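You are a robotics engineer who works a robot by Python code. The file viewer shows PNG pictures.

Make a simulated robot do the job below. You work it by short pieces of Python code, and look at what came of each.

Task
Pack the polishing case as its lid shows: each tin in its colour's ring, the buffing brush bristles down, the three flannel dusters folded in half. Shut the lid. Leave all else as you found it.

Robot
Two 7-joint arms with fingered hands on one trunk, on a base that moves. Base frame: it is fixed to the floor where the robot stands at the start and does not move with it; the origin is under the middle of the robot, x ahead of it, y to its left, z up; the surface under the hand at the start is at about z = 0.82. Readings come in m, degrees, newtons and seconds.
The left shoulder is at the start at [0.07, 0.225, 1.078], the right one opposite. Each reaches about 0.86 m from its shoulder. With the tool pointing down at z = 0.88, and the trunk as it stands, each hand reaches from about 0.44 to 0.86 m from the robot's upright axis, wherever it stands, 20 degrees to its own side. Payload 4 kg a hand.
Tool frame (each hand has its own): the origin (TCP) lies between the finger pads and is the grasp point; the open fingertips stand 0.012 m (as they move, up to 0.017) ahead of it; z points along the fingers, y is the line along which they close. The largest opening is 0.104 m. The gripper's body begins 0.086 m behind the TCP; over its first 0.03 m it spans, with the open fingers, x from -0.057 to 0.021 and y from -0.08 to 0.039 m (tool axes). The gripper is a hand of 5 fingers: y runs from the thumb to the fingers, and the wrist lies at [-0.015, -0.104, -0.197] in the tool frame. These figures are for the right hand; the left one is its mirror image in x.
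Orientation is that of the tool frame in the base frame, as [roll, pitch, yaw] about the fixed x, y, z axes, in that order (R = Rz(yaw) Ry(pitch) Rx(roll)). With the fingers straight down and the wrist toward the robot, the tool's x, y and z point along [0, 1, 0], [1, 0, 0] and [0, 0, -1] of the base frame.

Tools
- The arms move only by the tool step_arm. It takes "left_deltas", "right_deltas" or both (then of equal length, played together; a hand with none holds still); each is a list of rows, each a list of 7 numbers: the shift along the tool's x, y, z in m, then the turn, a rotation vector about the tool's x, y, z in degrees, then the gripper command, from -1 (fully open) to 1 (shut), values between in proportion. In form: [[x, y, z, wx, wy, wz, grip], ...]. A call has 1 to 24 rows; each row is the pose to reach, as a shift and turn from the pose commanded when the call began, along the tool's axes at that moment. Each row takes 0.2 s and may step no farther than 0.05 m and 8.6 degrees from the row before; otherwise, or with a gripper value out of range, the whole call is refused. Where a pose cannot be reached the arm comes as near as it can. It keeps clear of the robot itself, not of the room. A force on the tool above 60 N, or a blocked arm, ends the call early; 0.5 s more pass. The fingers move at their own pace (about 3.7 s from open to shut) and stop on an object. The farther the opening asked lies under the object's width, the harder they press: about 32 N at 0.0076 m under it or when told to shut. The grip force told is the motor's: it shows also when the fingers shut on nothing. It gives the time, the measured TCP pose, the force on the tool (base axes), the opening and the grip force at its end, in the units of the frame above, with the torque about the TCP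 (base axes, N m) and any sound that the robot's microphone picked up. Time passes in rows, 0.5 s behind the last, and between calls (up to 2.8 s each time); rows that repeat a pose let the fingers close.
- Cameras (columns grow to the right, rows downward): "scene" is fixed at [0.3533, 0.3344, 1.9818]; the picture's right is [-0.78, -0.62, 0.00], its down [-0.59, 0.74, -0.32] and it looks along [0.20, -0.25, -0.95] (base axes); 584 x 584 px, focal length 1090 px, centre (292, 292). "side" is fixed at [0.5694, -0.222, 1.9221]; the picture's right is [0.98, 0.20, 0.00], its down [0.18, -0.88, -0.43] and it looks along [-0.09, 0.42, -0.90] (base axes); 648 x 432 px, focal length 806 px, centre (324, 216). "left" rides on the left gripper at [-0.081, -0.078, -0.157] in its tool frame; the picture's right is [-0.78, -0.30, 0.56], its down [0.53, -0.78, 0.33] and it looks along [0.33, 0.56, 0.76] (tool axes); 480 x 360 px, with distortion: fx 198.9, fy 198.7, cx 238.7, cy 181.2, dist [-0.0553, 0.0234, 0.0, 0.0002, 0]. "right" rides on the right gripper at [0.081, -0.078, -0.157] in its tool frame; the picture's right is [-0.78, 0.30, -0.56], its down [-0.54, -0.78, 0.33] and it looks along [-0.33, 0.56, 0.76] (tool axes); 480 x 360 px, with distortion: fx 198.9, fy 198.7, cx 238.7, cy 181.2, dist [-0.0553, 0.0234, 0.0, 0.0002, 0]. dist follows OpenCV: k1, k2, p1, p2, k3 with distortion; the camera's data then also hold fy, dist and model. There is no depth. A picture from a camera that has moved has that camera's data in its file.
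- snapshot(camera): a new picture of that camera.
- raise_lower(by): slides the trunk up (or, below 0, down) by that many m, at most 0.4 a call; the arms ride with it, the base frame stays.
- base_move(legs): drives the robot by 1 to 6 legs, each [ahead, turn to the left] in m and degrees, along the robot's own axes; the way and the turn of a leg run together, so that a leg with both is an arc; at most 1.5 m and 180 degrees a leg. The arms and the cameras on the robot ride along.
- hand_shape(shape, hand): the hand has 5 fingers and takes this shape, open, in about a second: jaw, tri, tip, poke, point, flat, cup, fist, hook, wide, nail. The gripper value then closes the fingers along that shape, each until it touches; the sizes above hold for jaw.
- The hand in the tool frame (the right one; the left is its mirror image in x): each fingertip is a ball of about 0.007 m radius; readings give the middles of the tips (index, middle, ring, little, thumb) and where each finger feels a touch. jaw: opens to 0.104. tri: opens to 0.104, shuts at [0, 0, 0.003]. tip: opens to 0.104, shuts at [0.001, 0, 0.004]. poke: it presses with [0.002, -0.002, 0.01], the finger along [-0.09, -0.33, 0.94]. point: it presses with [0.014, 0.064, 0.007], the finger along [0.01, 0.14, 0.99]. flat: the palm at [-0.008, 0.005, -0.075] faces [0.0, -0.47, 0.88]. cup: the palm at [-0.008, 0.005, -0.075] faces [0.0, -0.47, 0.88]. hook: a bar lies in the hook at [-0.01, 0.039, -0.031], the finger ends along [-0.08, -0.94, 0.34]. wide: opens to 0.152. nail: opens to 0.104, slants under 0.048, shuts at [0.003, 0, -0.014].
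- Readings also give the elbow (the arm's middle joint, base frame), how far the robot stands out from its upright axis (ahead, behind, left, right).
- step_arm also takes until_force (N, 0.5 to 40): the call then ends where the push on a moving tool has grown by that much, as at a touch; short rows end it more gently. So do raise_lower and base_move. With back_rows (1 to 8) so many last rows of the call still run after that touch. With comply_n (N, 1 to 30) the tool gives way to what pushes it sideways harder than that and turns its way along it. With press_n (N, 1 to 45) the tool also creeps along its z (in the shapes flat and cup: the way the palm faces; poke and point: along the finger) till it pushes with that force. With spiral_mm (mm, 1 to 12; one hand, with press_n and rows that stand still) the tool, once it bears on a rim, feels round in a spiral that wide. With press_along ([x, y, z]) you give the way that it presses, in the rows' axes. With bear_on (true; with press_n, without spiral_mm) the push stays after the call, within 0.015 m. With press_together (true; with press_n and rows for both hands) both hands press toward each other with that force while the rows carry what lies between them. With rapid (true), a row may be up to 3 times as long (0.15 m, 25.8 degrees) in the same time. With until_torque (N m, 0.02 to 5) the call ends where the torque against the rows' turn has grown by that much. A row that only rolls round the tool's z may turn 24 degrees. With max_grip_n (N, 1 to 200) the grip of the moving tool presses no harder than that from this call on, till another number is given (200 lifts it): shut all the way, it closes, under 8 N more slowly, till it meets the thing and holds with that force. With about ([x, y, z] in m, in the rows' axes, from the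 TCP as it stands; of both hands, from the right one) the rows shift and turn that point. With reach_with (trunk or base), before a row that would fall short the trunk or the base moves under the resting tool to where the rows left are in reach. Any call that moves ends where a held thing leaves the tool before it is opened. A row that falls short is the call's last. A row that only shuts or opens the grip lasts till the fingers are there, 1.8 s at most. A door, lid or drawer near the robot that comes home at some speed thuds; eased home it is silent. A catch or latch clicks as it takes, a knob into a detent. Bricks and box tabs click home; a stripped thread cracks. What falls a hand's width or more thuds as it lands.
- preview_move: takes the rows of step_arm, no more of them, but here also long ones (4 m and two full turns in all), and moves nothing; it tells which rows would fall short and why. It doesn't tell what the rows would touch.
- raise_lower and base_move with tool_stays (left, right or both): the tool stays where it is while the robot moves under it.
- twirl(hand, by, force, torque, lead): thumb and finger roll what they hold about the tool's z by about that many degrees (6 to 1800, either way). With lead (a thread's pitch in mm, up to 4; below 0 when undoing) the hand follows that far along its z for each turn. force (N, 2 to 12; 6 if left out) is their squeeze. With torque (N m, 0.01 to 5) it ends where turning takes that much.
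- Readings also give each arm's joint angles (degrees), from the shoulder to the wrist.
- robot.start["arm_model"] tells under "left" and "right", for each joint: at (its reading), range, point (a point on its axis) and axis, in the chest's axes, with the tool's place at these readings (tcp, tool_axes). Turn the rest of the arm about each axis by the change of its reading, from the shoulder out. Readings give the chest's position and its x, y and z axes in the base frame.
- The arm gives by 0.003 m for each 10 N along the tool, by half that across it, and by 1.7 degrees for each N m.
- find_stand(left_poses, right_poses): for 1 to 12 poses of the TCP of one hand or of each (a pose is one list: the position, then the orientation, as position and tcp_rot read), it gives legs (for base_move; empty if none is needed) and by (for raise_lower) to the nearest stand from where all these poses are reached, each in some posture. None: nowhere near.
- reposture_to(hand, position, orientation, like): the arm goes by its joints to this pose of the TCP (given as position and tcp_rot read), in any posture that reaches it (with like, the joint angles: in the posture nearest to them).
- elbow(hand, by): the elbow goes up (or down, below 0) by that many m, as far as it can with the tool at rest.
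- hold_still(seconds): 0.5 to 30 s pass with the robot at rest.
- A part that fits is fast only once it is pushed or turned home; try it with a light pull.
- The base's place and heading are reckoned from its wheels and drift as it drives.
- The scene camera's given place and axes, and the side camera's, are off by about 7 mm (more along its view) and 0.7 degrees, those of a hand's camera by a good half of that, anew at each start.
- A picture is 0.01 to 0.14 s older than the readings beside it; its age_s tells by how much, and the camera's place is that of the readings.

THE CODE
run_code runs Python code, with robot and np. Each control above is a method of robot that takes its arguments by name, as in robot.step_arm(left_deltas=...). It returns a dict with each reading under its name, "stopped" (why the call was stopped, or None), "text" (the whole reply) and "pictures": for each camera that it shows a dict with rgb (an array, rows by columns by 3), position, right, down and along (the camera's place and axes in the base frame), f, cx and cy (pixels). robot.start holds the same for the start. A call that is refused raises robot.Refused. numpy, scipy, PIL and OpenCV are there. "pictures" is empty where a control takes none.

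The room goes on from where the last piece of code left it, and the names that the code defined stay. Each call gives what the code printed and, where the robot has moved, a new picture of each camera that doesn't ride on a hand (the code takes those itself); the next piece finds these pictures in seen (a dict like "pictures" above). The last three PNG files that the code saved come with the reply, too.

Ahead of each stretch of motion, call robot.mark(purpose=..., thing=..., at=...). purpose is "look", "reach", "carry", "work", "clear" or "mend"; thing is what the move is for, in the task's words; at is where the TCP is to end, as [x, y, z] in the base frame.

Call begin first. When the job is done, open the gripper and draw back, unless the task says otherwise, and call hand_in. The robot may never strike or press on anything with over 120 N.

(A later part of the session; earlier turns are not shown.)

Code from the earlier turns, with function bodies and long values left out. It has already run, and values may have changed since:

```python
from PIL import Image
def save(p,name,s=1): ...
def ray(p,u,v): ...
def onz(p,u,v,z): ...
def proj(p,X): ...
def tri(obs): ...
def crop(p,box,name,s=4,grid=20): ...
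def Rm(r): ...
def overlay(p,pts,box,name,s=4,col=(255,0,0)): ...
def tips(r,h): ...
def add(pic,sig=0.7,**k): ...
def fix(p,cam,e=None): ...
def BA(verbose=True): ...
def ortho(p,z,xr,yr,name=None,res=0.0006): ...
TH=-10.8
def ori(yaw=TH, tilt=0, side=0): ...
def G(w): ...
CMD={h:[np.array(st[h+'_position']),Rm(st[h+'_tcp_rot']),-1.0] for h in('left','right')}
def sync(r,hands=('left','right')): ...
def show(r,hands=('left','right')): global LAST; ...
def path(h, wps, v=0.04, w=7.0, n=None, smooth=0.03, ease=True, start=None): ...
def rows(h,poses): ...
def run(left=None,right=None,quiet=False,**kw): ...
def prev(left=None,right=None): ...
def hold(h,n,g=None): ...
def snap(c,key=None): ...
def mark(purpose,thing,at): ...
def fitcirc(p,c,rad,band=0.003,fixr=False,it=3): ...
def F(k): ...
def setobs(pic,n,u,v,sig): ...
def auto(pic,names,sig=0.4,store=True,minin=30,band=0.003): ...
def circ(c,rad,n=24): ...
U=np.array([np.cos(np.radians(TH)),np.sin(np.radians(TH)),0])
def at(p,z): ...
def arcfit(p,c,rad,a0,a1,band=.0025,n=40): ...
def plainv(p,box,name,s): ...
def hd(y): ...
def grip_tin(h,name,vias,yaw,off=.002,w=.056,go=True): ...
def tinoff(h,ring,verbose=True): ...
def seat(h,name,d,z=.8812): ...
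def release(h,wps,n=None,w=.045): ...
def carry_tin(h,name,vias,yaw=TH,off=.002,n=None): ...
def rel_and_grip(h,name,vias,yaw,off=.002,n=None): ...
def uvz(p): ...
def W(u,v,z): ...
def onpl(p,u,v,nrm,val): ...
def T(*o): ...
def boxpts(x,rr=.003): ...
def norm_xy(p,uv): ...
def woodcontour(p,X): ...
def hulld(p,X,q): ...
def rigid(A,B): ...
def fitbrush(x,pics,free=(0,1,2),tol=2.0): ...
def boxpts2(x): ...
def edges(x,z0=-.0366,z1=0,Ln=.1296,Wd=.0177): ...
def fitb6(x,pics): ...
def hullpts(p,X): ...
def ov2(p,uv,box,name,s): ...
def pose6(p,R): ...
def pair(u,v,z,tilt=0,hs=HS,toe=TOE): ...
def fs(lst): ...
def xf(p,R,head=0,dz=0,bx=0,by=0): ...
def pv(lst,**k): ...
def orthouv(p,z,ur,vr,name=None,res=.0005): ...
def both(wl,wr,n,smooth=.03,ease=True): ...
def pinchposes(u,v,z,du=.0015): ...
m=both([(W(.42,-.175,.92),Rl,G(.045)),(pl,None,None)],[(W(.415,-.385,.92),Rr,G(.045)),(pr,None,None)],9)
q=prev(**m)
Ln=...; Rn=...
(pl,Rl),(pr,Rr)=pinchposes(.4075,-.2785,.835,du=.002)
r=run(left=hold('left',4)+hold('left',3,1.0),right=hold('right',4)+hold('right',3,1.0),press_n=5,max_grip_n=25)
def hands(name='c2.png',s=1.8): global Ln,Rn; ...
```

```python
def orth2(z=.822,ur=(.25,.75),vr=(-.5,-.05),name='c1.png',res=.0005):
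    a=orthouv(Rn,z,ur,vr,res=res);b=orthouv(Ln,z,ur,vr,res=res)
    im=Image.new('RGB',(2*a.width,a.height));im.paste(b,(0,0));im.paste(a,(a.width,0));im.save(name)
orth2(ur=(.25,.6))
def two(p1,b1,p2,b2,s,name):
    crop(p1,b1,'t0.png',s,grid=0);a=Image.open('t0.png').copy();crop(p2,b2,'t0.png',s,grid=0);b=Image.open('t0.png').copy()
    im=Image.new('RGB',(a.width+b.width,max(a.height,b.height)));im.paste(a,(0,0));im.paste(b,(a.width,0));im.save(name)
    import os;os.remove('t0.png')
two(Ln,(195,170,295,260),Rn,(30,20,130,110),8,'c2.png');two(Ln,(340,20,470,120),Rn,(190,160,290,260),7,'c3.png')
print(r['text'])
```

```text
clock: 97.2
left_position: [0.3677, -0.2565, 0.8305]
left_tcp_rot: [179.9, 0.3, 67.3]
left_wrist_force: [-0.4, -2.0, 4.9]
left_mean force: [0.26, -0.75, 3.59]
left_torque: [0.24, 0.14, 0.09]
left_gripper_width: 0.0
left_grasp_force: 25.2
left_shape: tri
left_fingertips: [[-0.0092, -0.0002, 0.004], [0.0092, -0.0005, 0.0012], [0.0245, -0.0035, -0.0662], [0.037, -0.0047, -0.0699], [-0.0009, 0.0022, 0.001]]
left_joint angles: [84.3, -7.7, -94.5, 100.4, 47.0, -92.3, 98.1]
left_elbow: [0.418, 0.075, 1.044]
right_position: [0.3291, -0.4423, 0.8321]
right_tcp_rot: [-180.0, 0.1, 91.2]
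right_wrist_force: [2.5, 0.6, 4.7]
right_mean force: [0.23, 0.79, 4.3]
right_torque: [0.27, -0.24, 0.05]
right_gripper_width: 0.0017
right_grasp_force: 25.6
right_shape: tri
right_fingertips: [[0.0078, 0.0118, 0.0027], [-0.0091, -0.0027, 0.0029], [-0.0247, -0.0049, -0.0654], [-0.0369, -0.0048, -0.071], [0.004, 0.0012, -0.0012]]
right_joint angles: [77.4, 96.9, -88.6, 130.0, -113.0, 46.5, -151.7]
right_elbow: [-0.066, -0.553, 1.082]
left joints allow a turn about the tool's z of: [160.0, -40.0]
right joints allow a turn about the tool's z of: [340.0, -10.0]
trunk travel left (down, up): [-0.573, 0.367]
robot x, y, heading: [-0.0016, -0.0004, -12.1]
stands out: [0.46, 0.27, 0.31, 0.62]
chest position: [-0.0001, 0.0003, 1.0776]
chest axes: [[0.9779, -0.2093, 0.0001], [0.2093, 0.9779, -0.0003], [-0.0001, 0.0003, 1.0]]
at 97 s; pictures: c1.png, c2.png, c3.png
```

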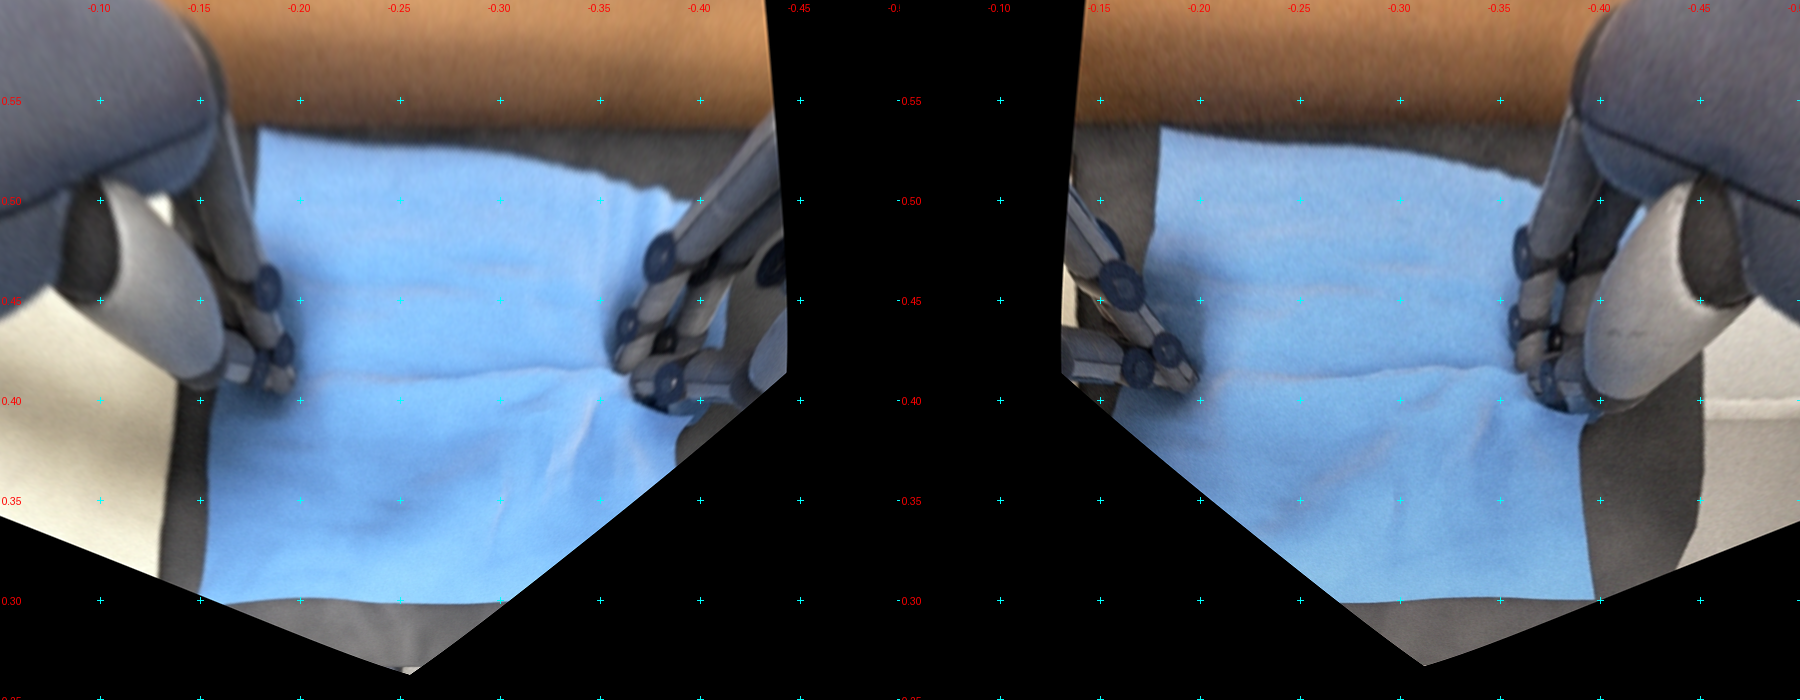

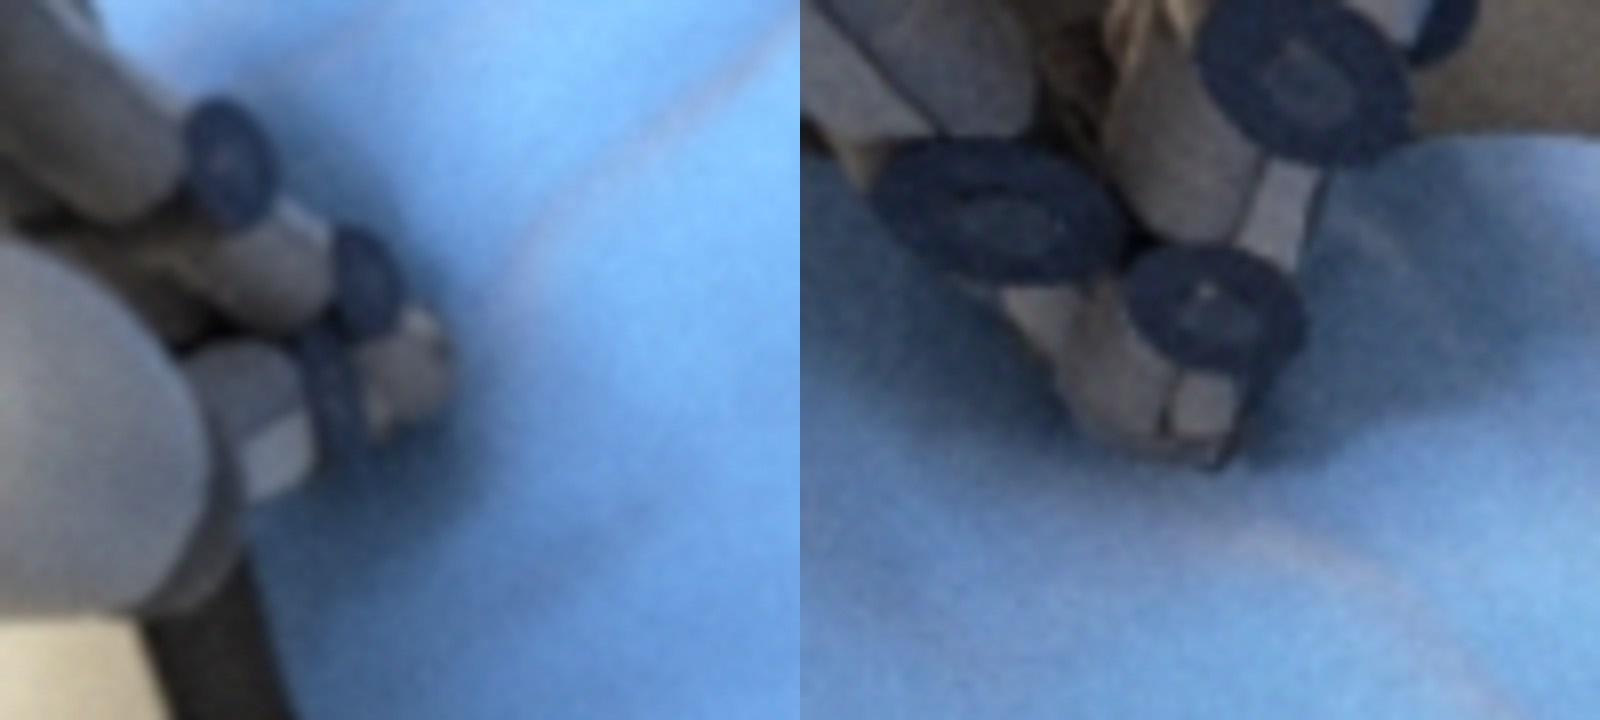

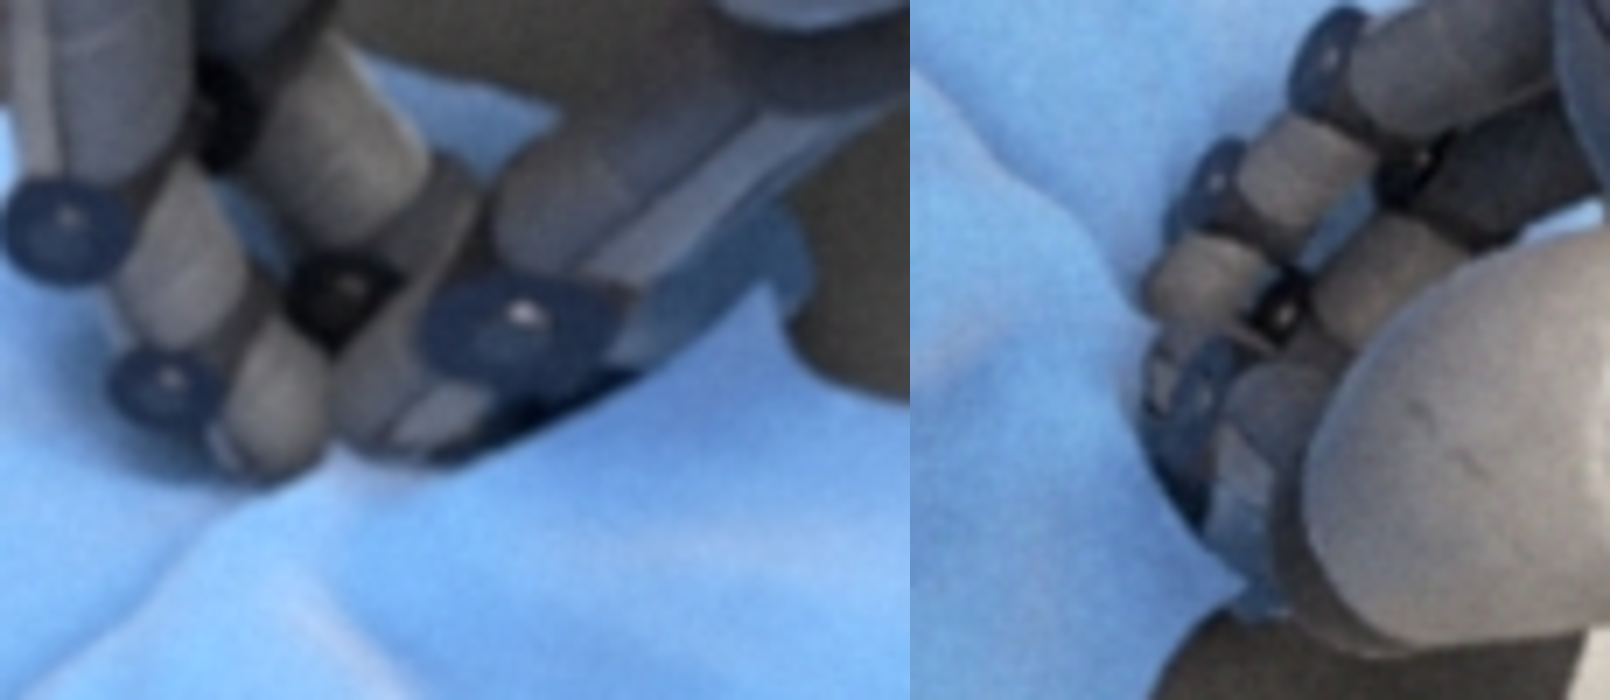

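```python
cl,cr=CMD['left'][0].copy(),CMD['right'][0].copy()
mark('work','blue duster',at(cl,.865))
r=run(**both([(at(cl,.865),None,None)],[(at(cr,.865),None,None)],5))
print(r['left_fingertips'],r['right_fingertips']);hands()
```

```text
t 99.0 stopped stopped in row 5 (right hand): the held thing left the tool; the commanded pose is now the measured one
left [0.3683, -0.2569, 0.8645] [179.9, 0.2, 67.3] F [1.1, -1.2, 0.5] w 0.0 gf 3.0 q [86.9, -7.7, -90.5, 100.9, 50.1, -95.0, 96.2] elb [0.419, 0.075, 1.06]
right [0.3283, -0.4428, 0.8627] [-179.8, 0.1, 91.1] F [-1.9, 0.2, 1.2] w 0.0 gf 25.4 q [79.6, 97.7, -84.1, 130.8, -107.1, 51.6, -154.2] elb [-0.071, -0.552, 1.084]
[[-0.0091, 0.0007, 0.0042], [0.0105, 0.0013, 0.0027], [0.025, -0.0054, -0.0584], [0.036, -0.008, -0.065], [0.0002, -0.0006, -0.0003]] [[0.0097, 0.0111, 0.0031], [-0.0094, -0.0131, -0.0024], [-0.0247, -0.0049, -0.0654], [-0.0369, -0.0048, -0.071], [0.0015, 0.0072, -0.0035]]
at 99 s; pictures: scene, side, c2.png
```

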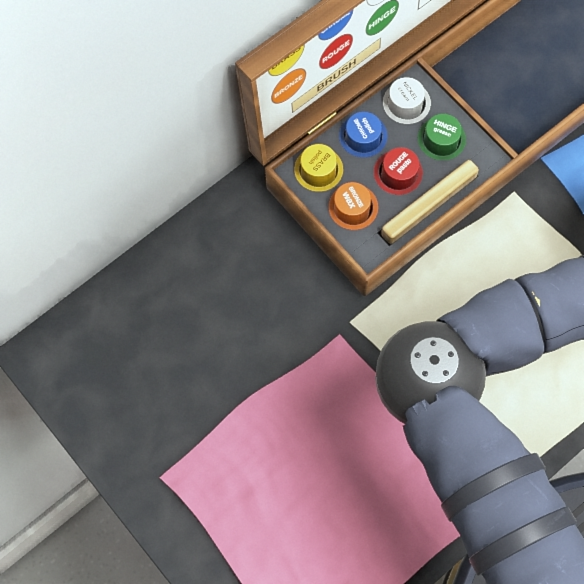

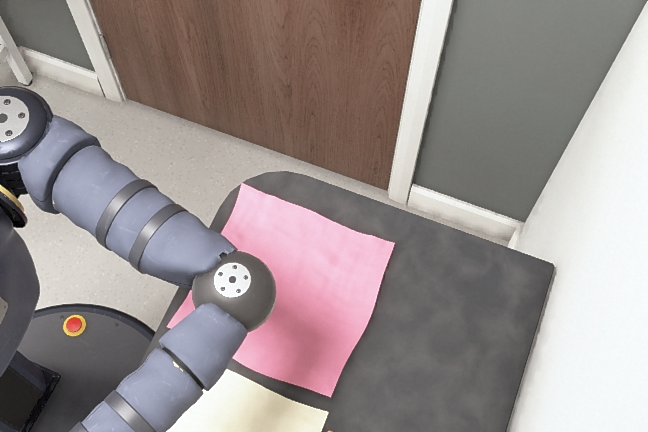

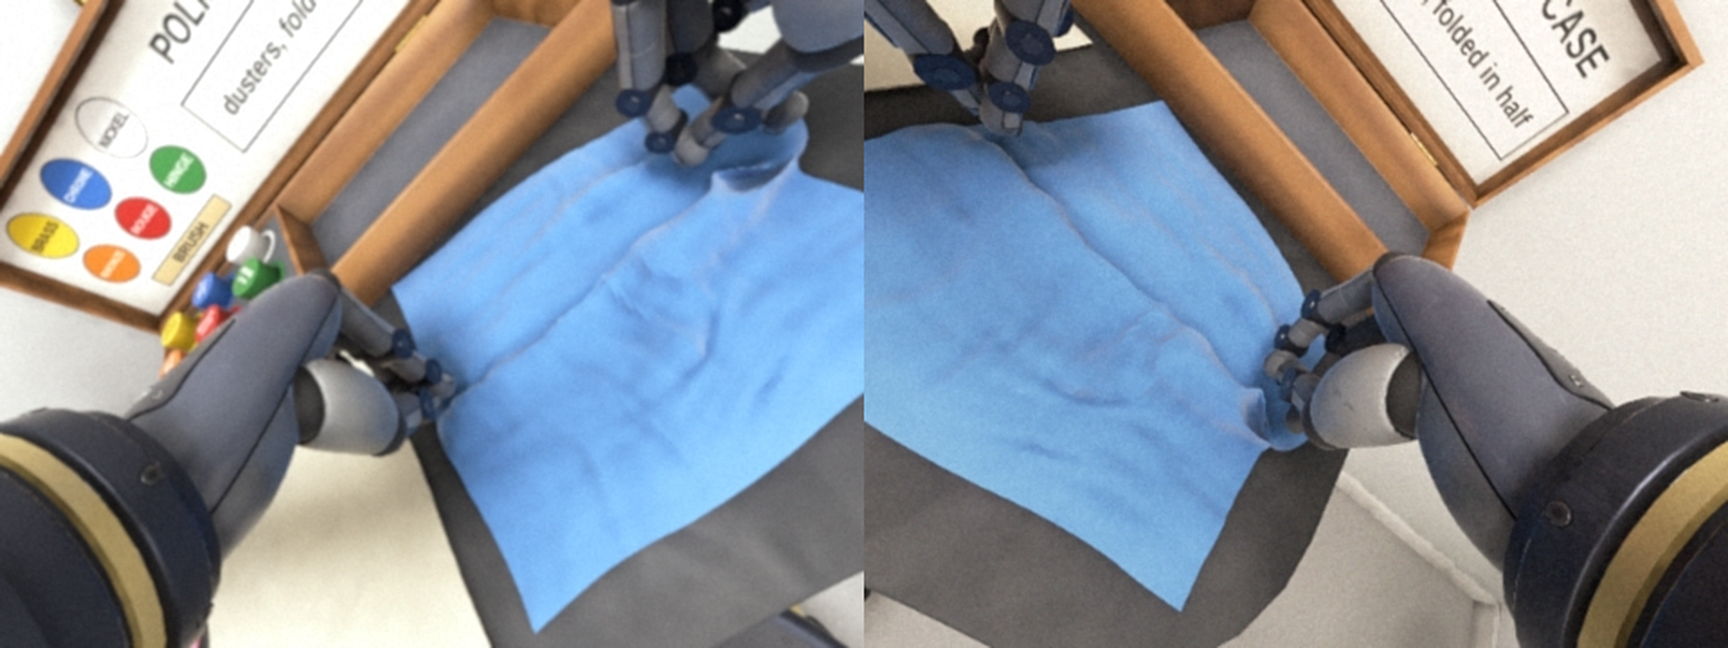

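```python
mark('mend','blue duster',CMD['left'][0])
r=robot.hand_shape(shape='tip',hand='left');r=robot.hand_shape(shape='tip',hand='right');show(r);sync(r)
CMD['left'][2]=CMD['right'][2]=-1.
print(r['left_fingertips'],r['right_fingertips']);hands();orth2(ur=(.25,.6))
```

```text
t 100.9 stopped None
left [0.3683, -0.2569, 0.8642] [179.9, 0.2, 67.3] F [1.0, -1.3, 0.5] w 0.0972 gf 0.0 q [86.9, -7.7, -90.5, 100.9, 50.1, -95.0, 96.2] elb [0.419, 0.075, 1.06]
right [0.3284, -0.4428, 0.8626] [-179.8, 0.1, 91.1] F [-1.8, 0.3, 1.2] w 0.0979 gf 0.0 q [79.6, 97.7, -84.1, 130.7, -107.1, 51.6, -154.2] elb [-0.071, -0.552, 1.084]
[[-0.0001, 0.0594, 0.0025], [0.0093, -0.003, -0.0476], [0.025, -0.0069, -0.0545], [0.0357, -0.0083, -0.0624], [-0.0004, -0.0602, 0.0011]] [[0.0041, 0.0574, 0.0025], [-0.0115, -0.0016, -0.0465], [-0.0241, -0.0064, -0.059], [-0.0372, -0.0068, -0.0649], [0.0002, -0.0576, 0.0019]]
at 101 s; pictures: scene, side, c2.png, c1.png
```

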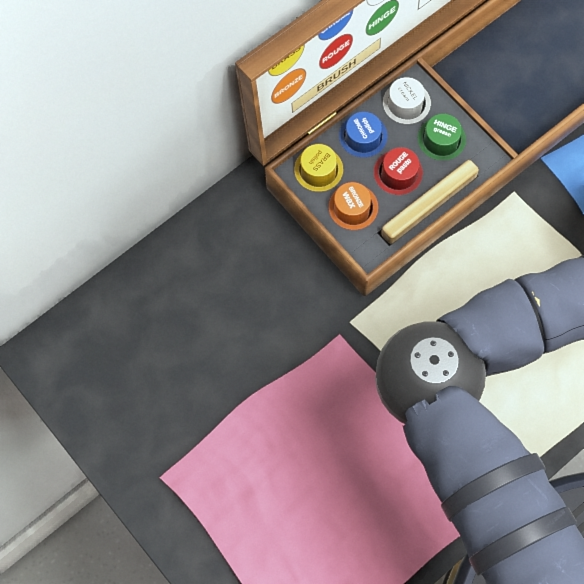

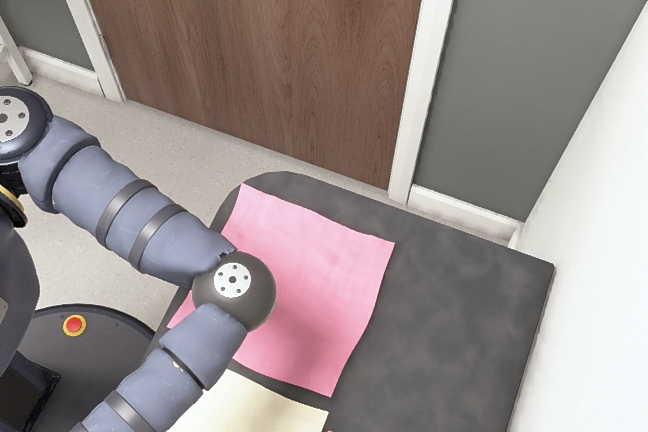

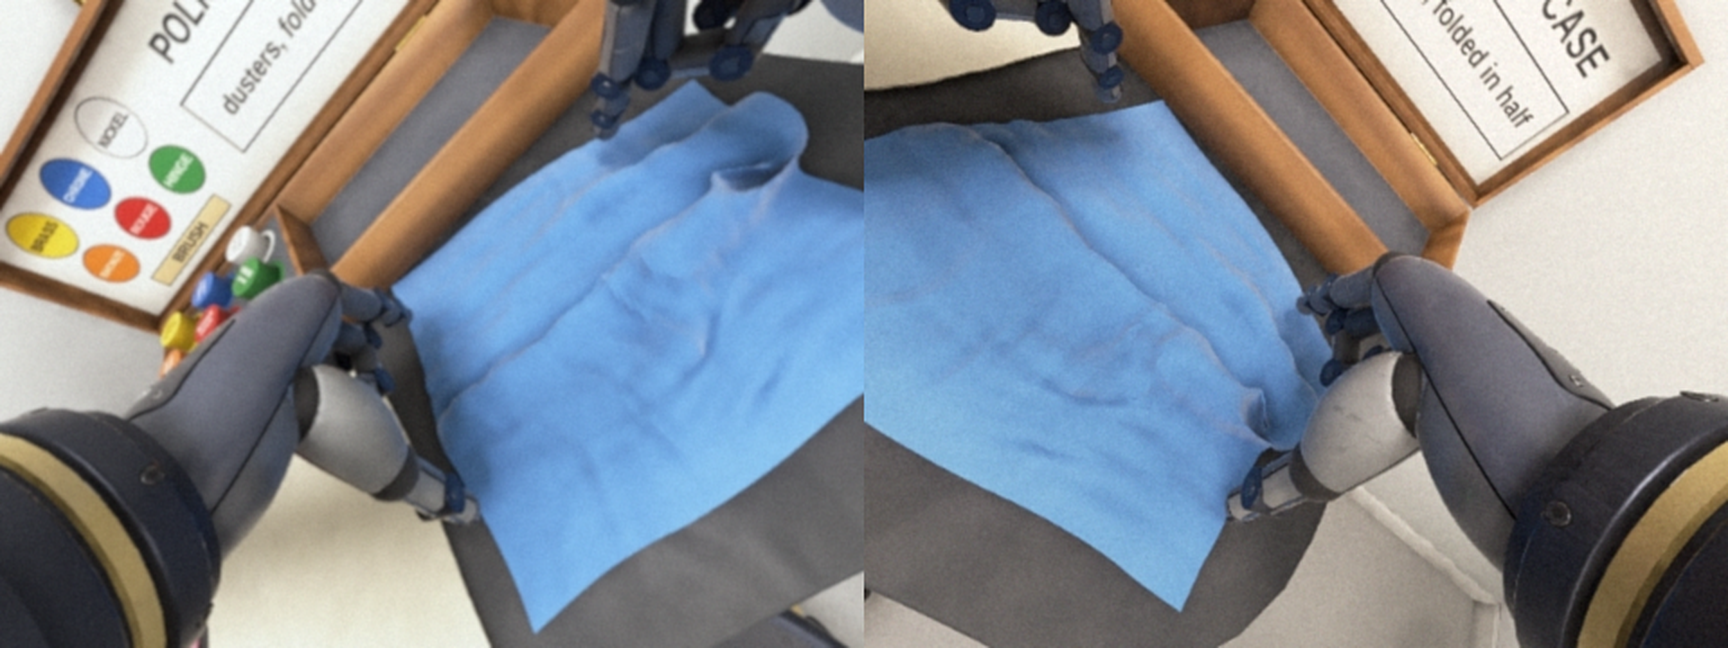

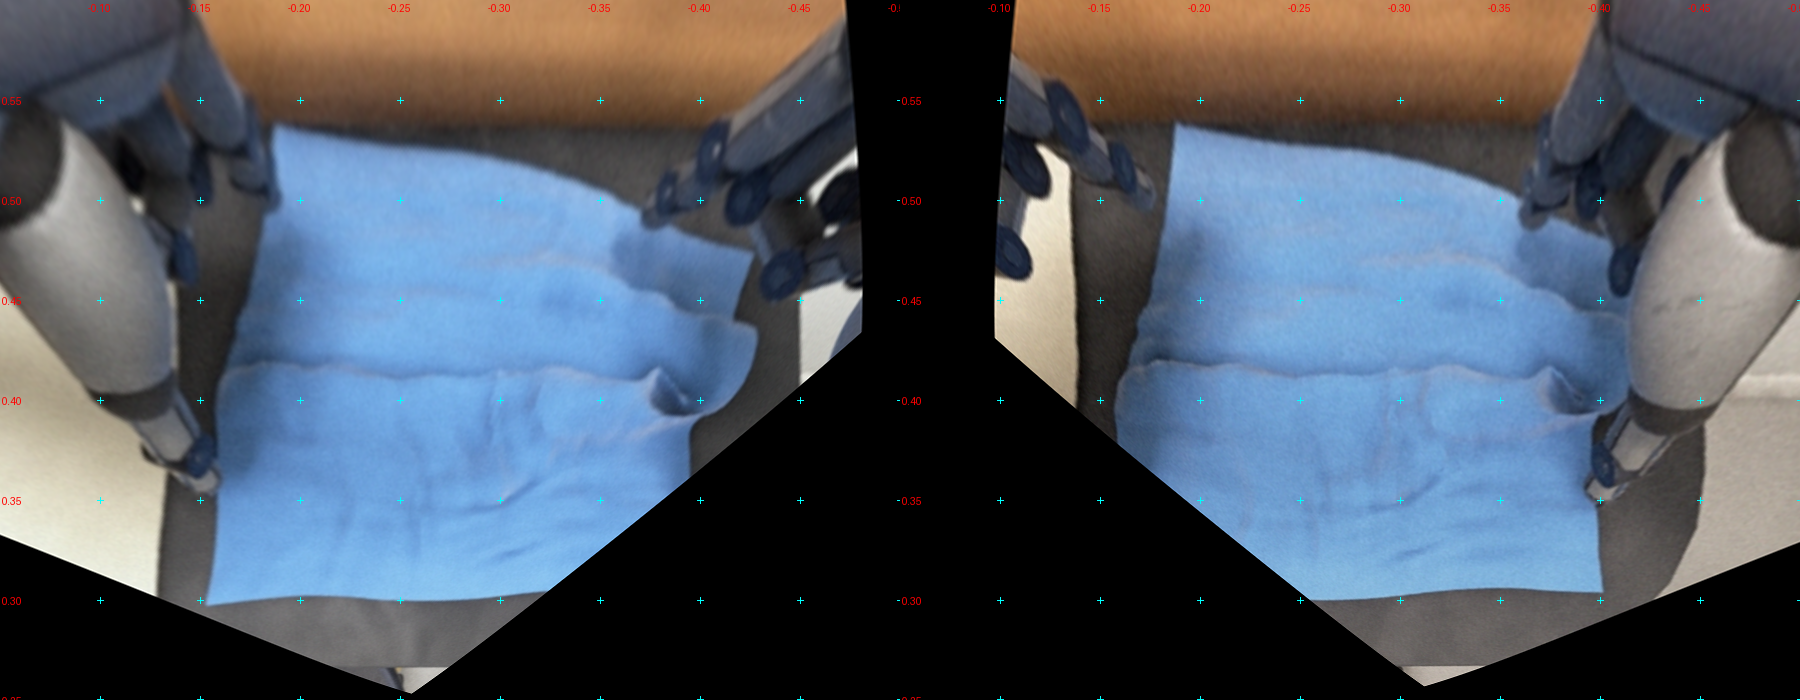

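```python
pl=W(.413,-.187,.836);pr=W(.408,-.372,.837);Rl=ori(TH-14);Rr=ori(TH+14)
mark('mend','blue duster',at(pl,.832))
ml=path('left',[(at(pl,.858),Rl,G(.055)),(pl,None,None)],n=9,smooth=.008);mr=path('right',[(at(pr,.858),Rr,G(.045)),(pr,None,None)],n=9,smooth=.008)
r=run(left=ml,right=mr)
print(r['left_fingertips'],r['right_fingertips'])
r=run(left=hold('left',5)+hold('left',2,.98),right=hold('right',5)+hold('right',2,.98),press_n=5,max_grip_n=12)
print(r['left_fingertips'],r['right_fingertips']);hands();orth2(ur=(.25,.6))
two(Rn,(20,10,130,110),Ln,(350,20,460,120),8,'c3.png')
```

```text
t 103.4 stopped None
left [0.3702, -0.2608, 0.836] [179.9, 0.2, 65.4] F [0.7, 0.1, 1.2] w 0.0528 gf 0.1 q [84.2, -7.5, -93.4, 99.8, 47.0, -91.6, 95.2] elb [0.418, 0.076, 1.044]
right [0.3305, -0.4423, 0.8376] [-179.9, 0.1, 92.9] F [-1.8, 0.2, 0.8] w 0.0432 gf 0.1 q [76.7, 96.7, -86.6, 129.5, -110.1, 47.0, -155.0] elb [-0.065, -0.554, 1.083]
[[0.0, 0.034, 0.0037], [0.0088, -0.0034, -0.0474], [0.025, -0.0069, -0.0545], [0.0359, -0.0089, -0.062], [0.0002, -0.0344, 0.0027]] [[0.0002, 0.0279, 0.0039], [-0.0078, -0.0036, -0.0473], [-0.0254, -0.0066, -0.0552], [-0.0357, -0.0093, -0.0619], [0.0, -0.0311, 0.0035]]
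off target {'left': array([-0.0005,  0.0005, -0.0055]), 'right': array([-0.0012,  0.0006, -0.0047])}
t 108.4 stopped None
left [0.3701, -0.2606, 0.8305] [179.8, 0.2, 65.4] F [1.4, 0.8, 4.5] w 0.0115 gf 12.0 q [83.6, -7.5, -94.0, 99.7, 46.2, -91.3, 95.3] elb [0.418, 0.076, 1.04]
right [0.3299, -0.4413, 0.8323] [-179.7, 0.1, 92.9] F [-4.6, 0.7, 4.6] w 0.0 gf 12.1 q [76.0, 96.5, -87.1, 129.3, -110.9, 46.3, -154.6] elb [-0.064, -0.554, 1.083]
[[-0.0012, 0.01, 0.002], [0.0079, -0.0025, -0.0577], [0.0248, -0.0067, -0.0651], [0.0365, -0.006, -0.0701], [-0.0013, -0.0041, 0.0007]] [[0.0028, -0.0044, 0.0009], [-0.0083, -0.0021, -0.059], [-0.0244, -0.0048, -0.0655], [-0.0366, -0.0049, -0.0715], [-0.0023, -0.019, 0.0029]]
at 108 s; pictures: scene, side, c2.png, c1.png, c3.png
```

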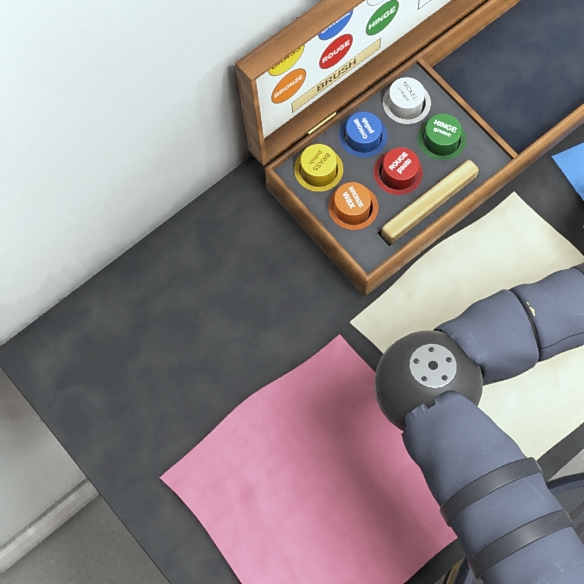

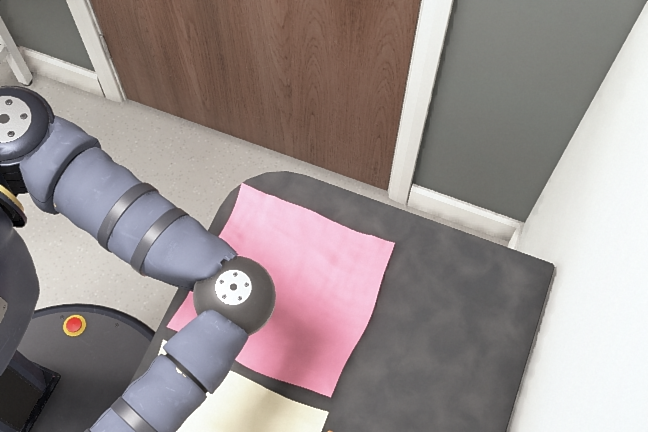

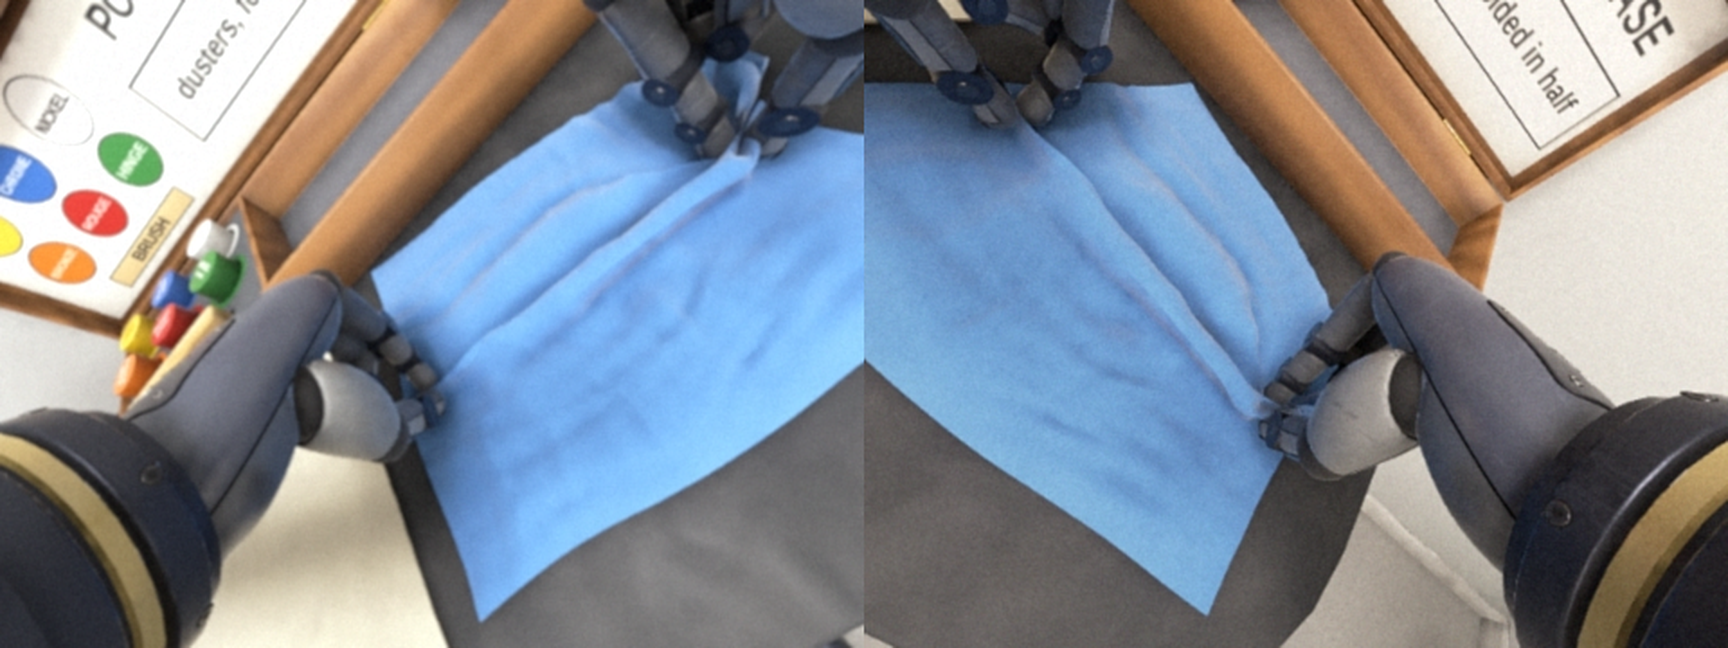

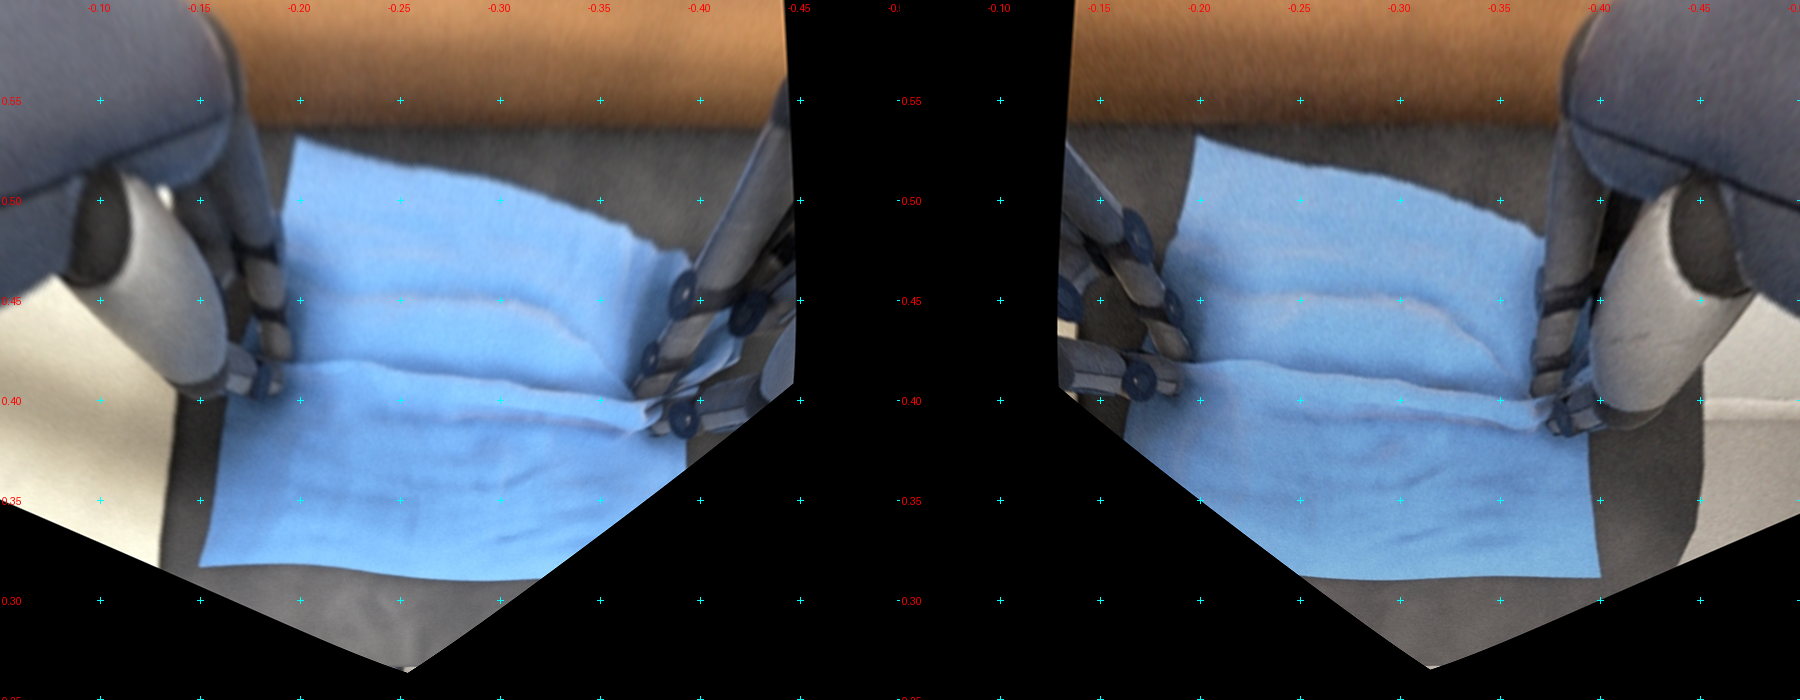

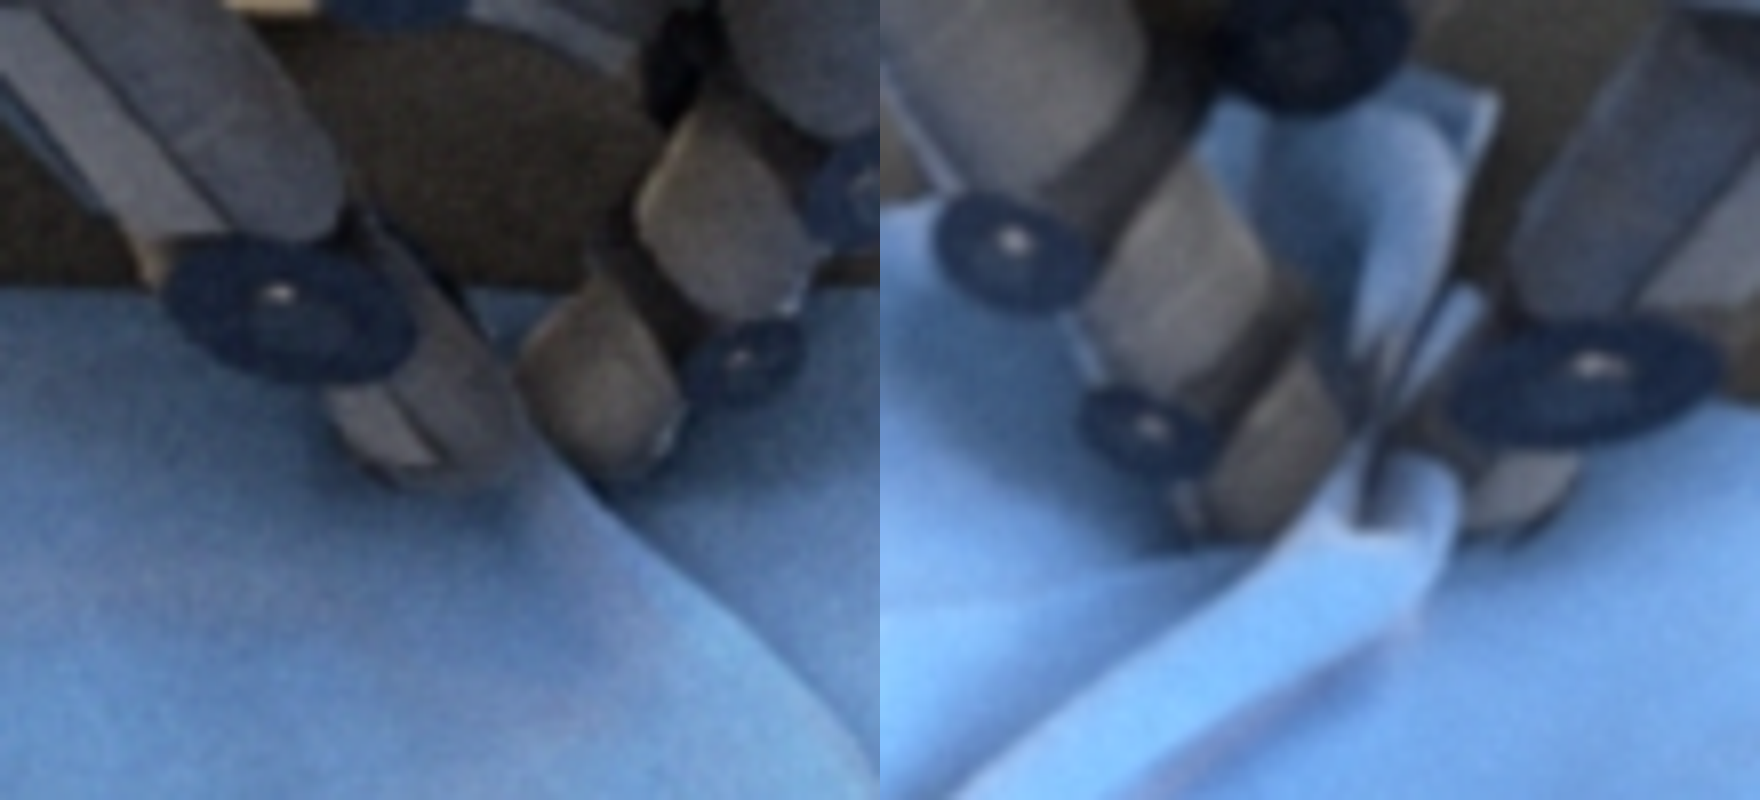

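```python
cl,cr=CMD['left'][0].copy(),CMD['right'][0].copy()
mark('work','blue duster',at(cl,.855))
r=run(**both([(at(cl,.855),None,None)],[(at(cr,.857),None,None)],5))
print(r['left_fingertips'],r['right_fingertips']);hands()
two(Rn,(20,10,130,110),Ln,(350,20,460,120),8,'c3.png')
```

```text
t 109.7 stopped None
left [0.37, -0.2611, 0.8535] [179.9, 0.2, 65.4] F [0.8, 0.9, 0.0] w 0.0113 gf 11.8 q [85.4, -7.6, -91.2, 100.2, 48.4, -93.2, 94.2] elb [0.418, 0.076, 1.051]
right [0.3308, -0.4424, 0.8554] [179.9, -0.2, 93.4] F [0.2, 0.4, 0.6] w 0.0 gf 12.0 q [77.6, 97.4, -83.9, 129.6, -106.0, 49.1, -157.4] elb [-0.069, -0.553, 1.085]
[[-0.0012, 0.01, 0.002], [0.0079, -0.0025, -0.0577], [0.0249, -0.0043, -0.0663], [0.037, -0.0058, -0.0714], [-0.0013, -0.0041, 0.0007]] [[0.0029, -0.004, 0.0024], [-0.0083, -0.0021, -0.059], [-0.0243, -0.0036, -0.0657], [-0.0366, -0.0049, -0.0715], [-0.0027, -0.0182, 0.0033]]
at 110 s; pictures: scene, side, c2.png, c3.png
```

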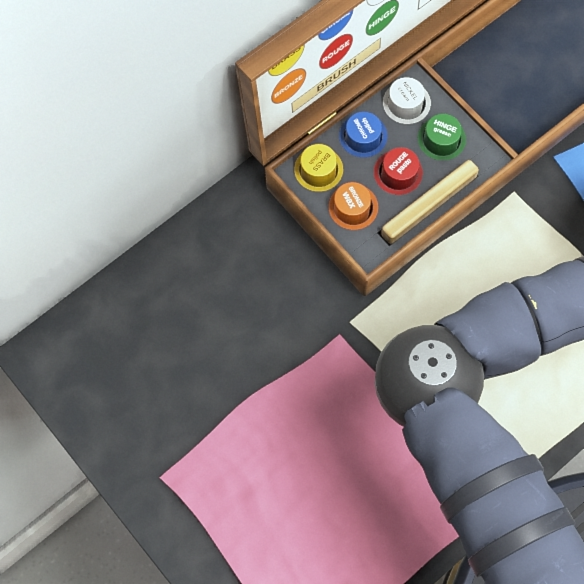

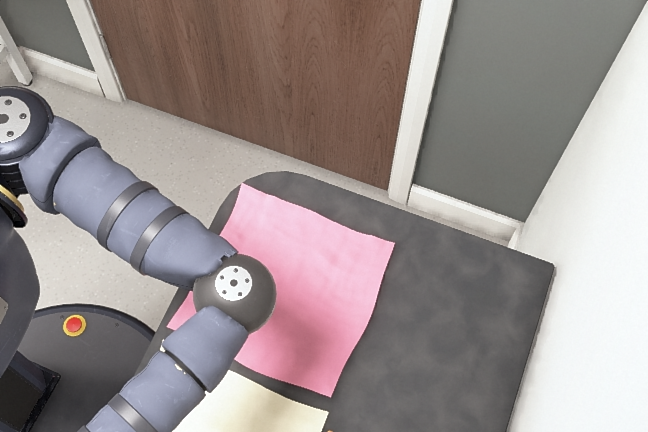

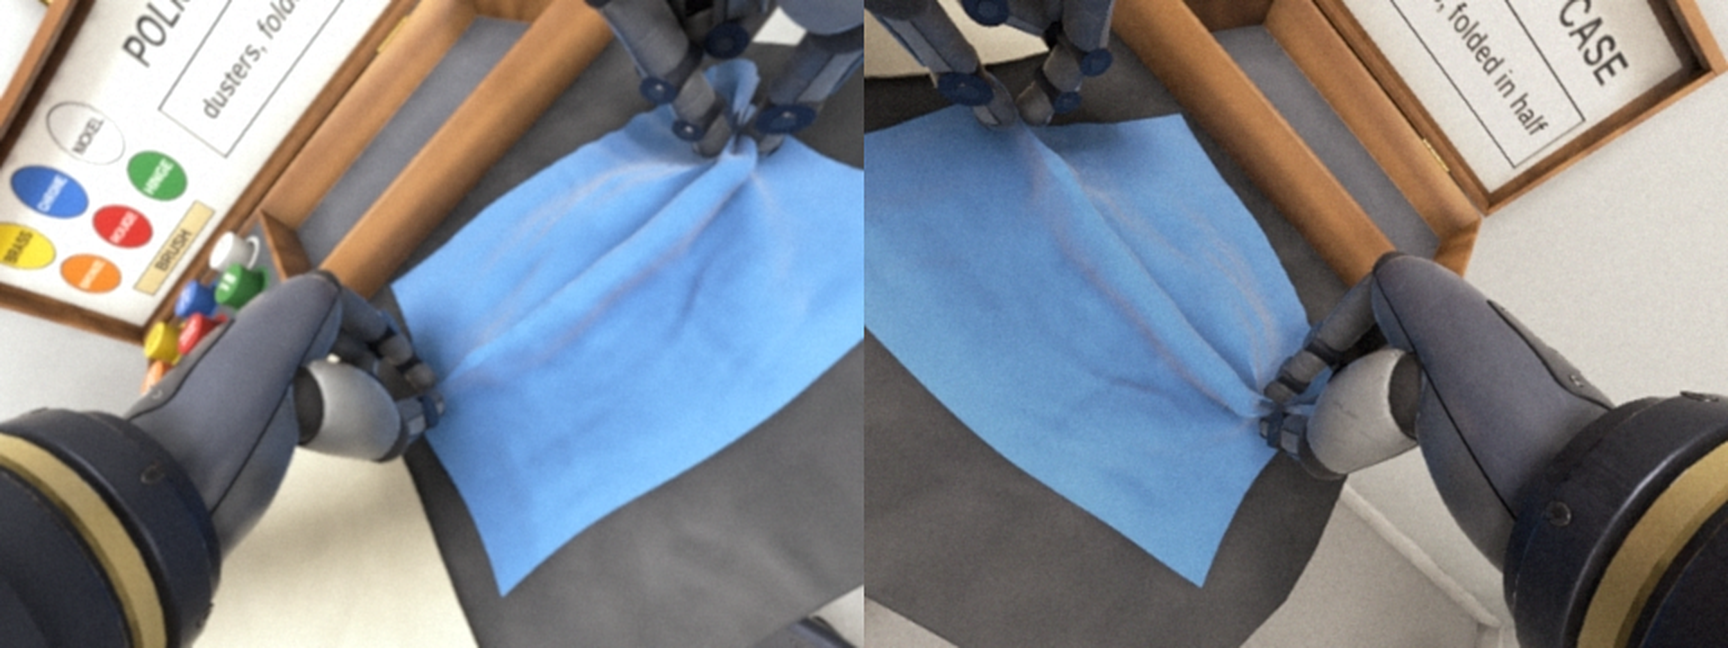

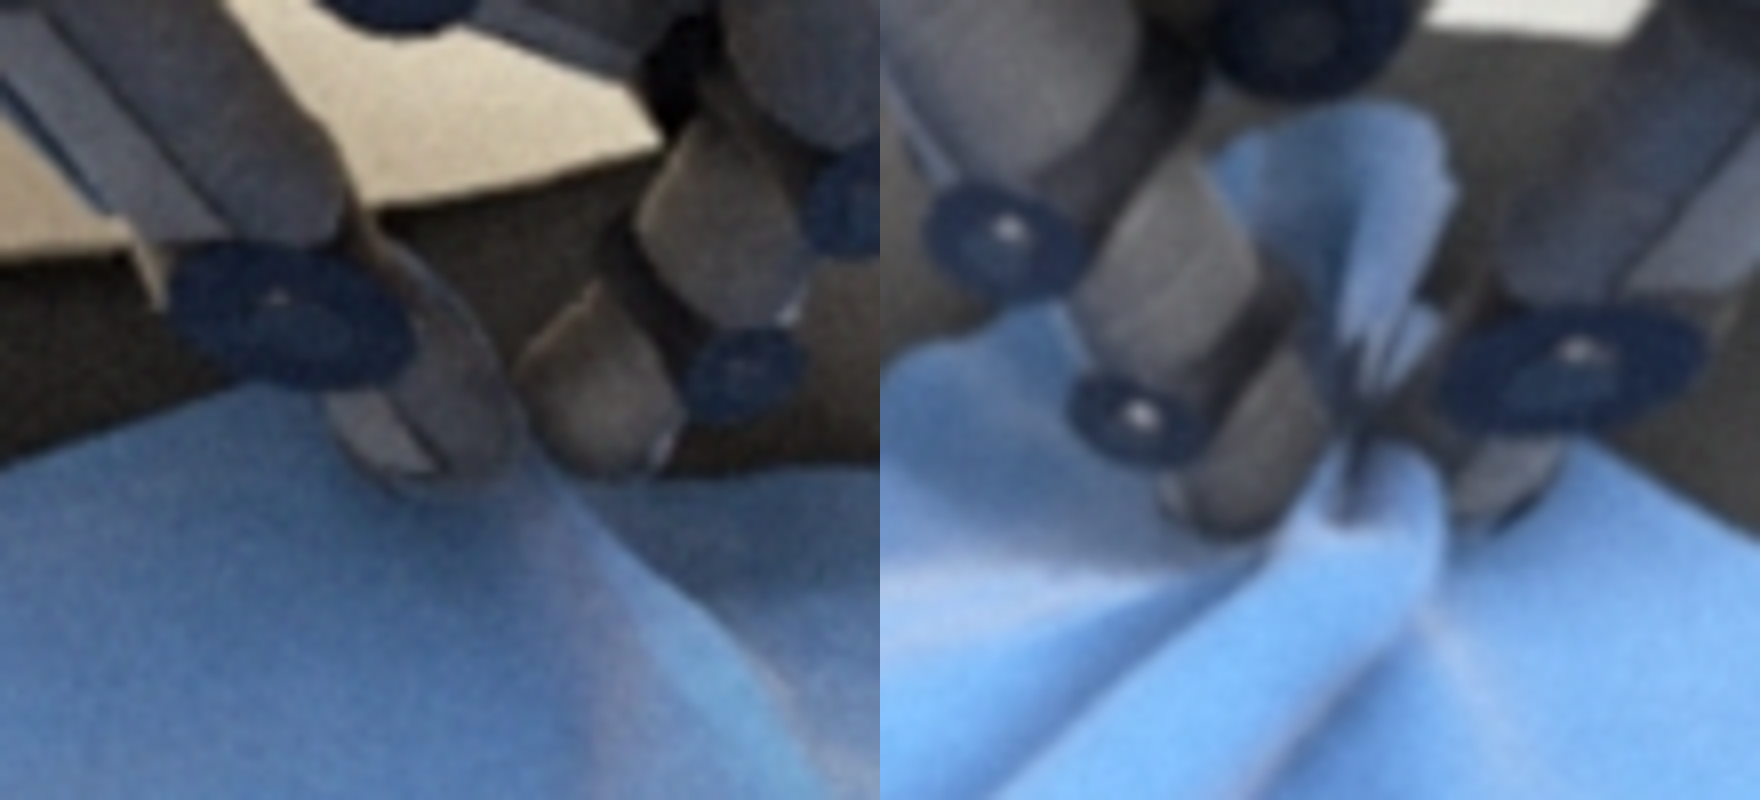

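```python
def pinchoff(r,h):
    t=np.array(r[h+'_fingertips']);return (t[0]+t[4])/2
OFF={h:pinchoff(r,h) for h in('left','right')};print(OFF)
def pp2(u,v,z,tilt=0,hs=.094,toe=14,du=0):
    out=[]
    for h,s in(('left',1),('right',-1)):
        R=ori(TH-s*toe,tilt);out.append((W(u+s*du,v+s*hs,z)-R@OFF[h],R))
    return out
def wp2(lst):
    P=[pp2(*a) for a in lst];return [(p[0][0],p[0][1],None) for p in P],[(p[1][0],p[1][1],None) for p in P]
for h in OFF: print(h,uvz(CMD[h][0]+CMD[h][1]@OFF[h]))
mark('work','blue duster',W(.41,-.185,.97))
m=both(*wp2([(.407,-.28,.97)]),10)
r=run(**m);hands();orth2(z=.86,ur=(.25,.6))
```

```text
{'left': array([-0.0012,  0.0029,  0.0014]), 'right': array([ 0.0001, -0.0111,  0.0029])}
left [ 0.4149 -0.1886  0.8537]
right [ 0.3959 -0.3742  0.8542]
t 112.4 stopped None
left [0.3633, -0.2577, 0.9699] [-179.6, -0.1, 65.0] F [1.4, -1.1, 0.2] w 0.0113 gf 11.9 q [108.1, -7.0, -88.0, 99.2, 71.1, -89.4, 94.2] elb [0.405, 0.082, 1.179]
right [0.3411, -0.4441, 0.9709] [179.9, -0.2, 93.4] F [-0.5, -0.3, 0.5] w 0.0 gf 11.7 q [88.4, 93.2, -69.8, 125.5, -90.4, 69.7, -161.0] elb [-0.047, -0.558, 1.084]
at 113 s; pictures: scene, side, c2.png, c1.png
```

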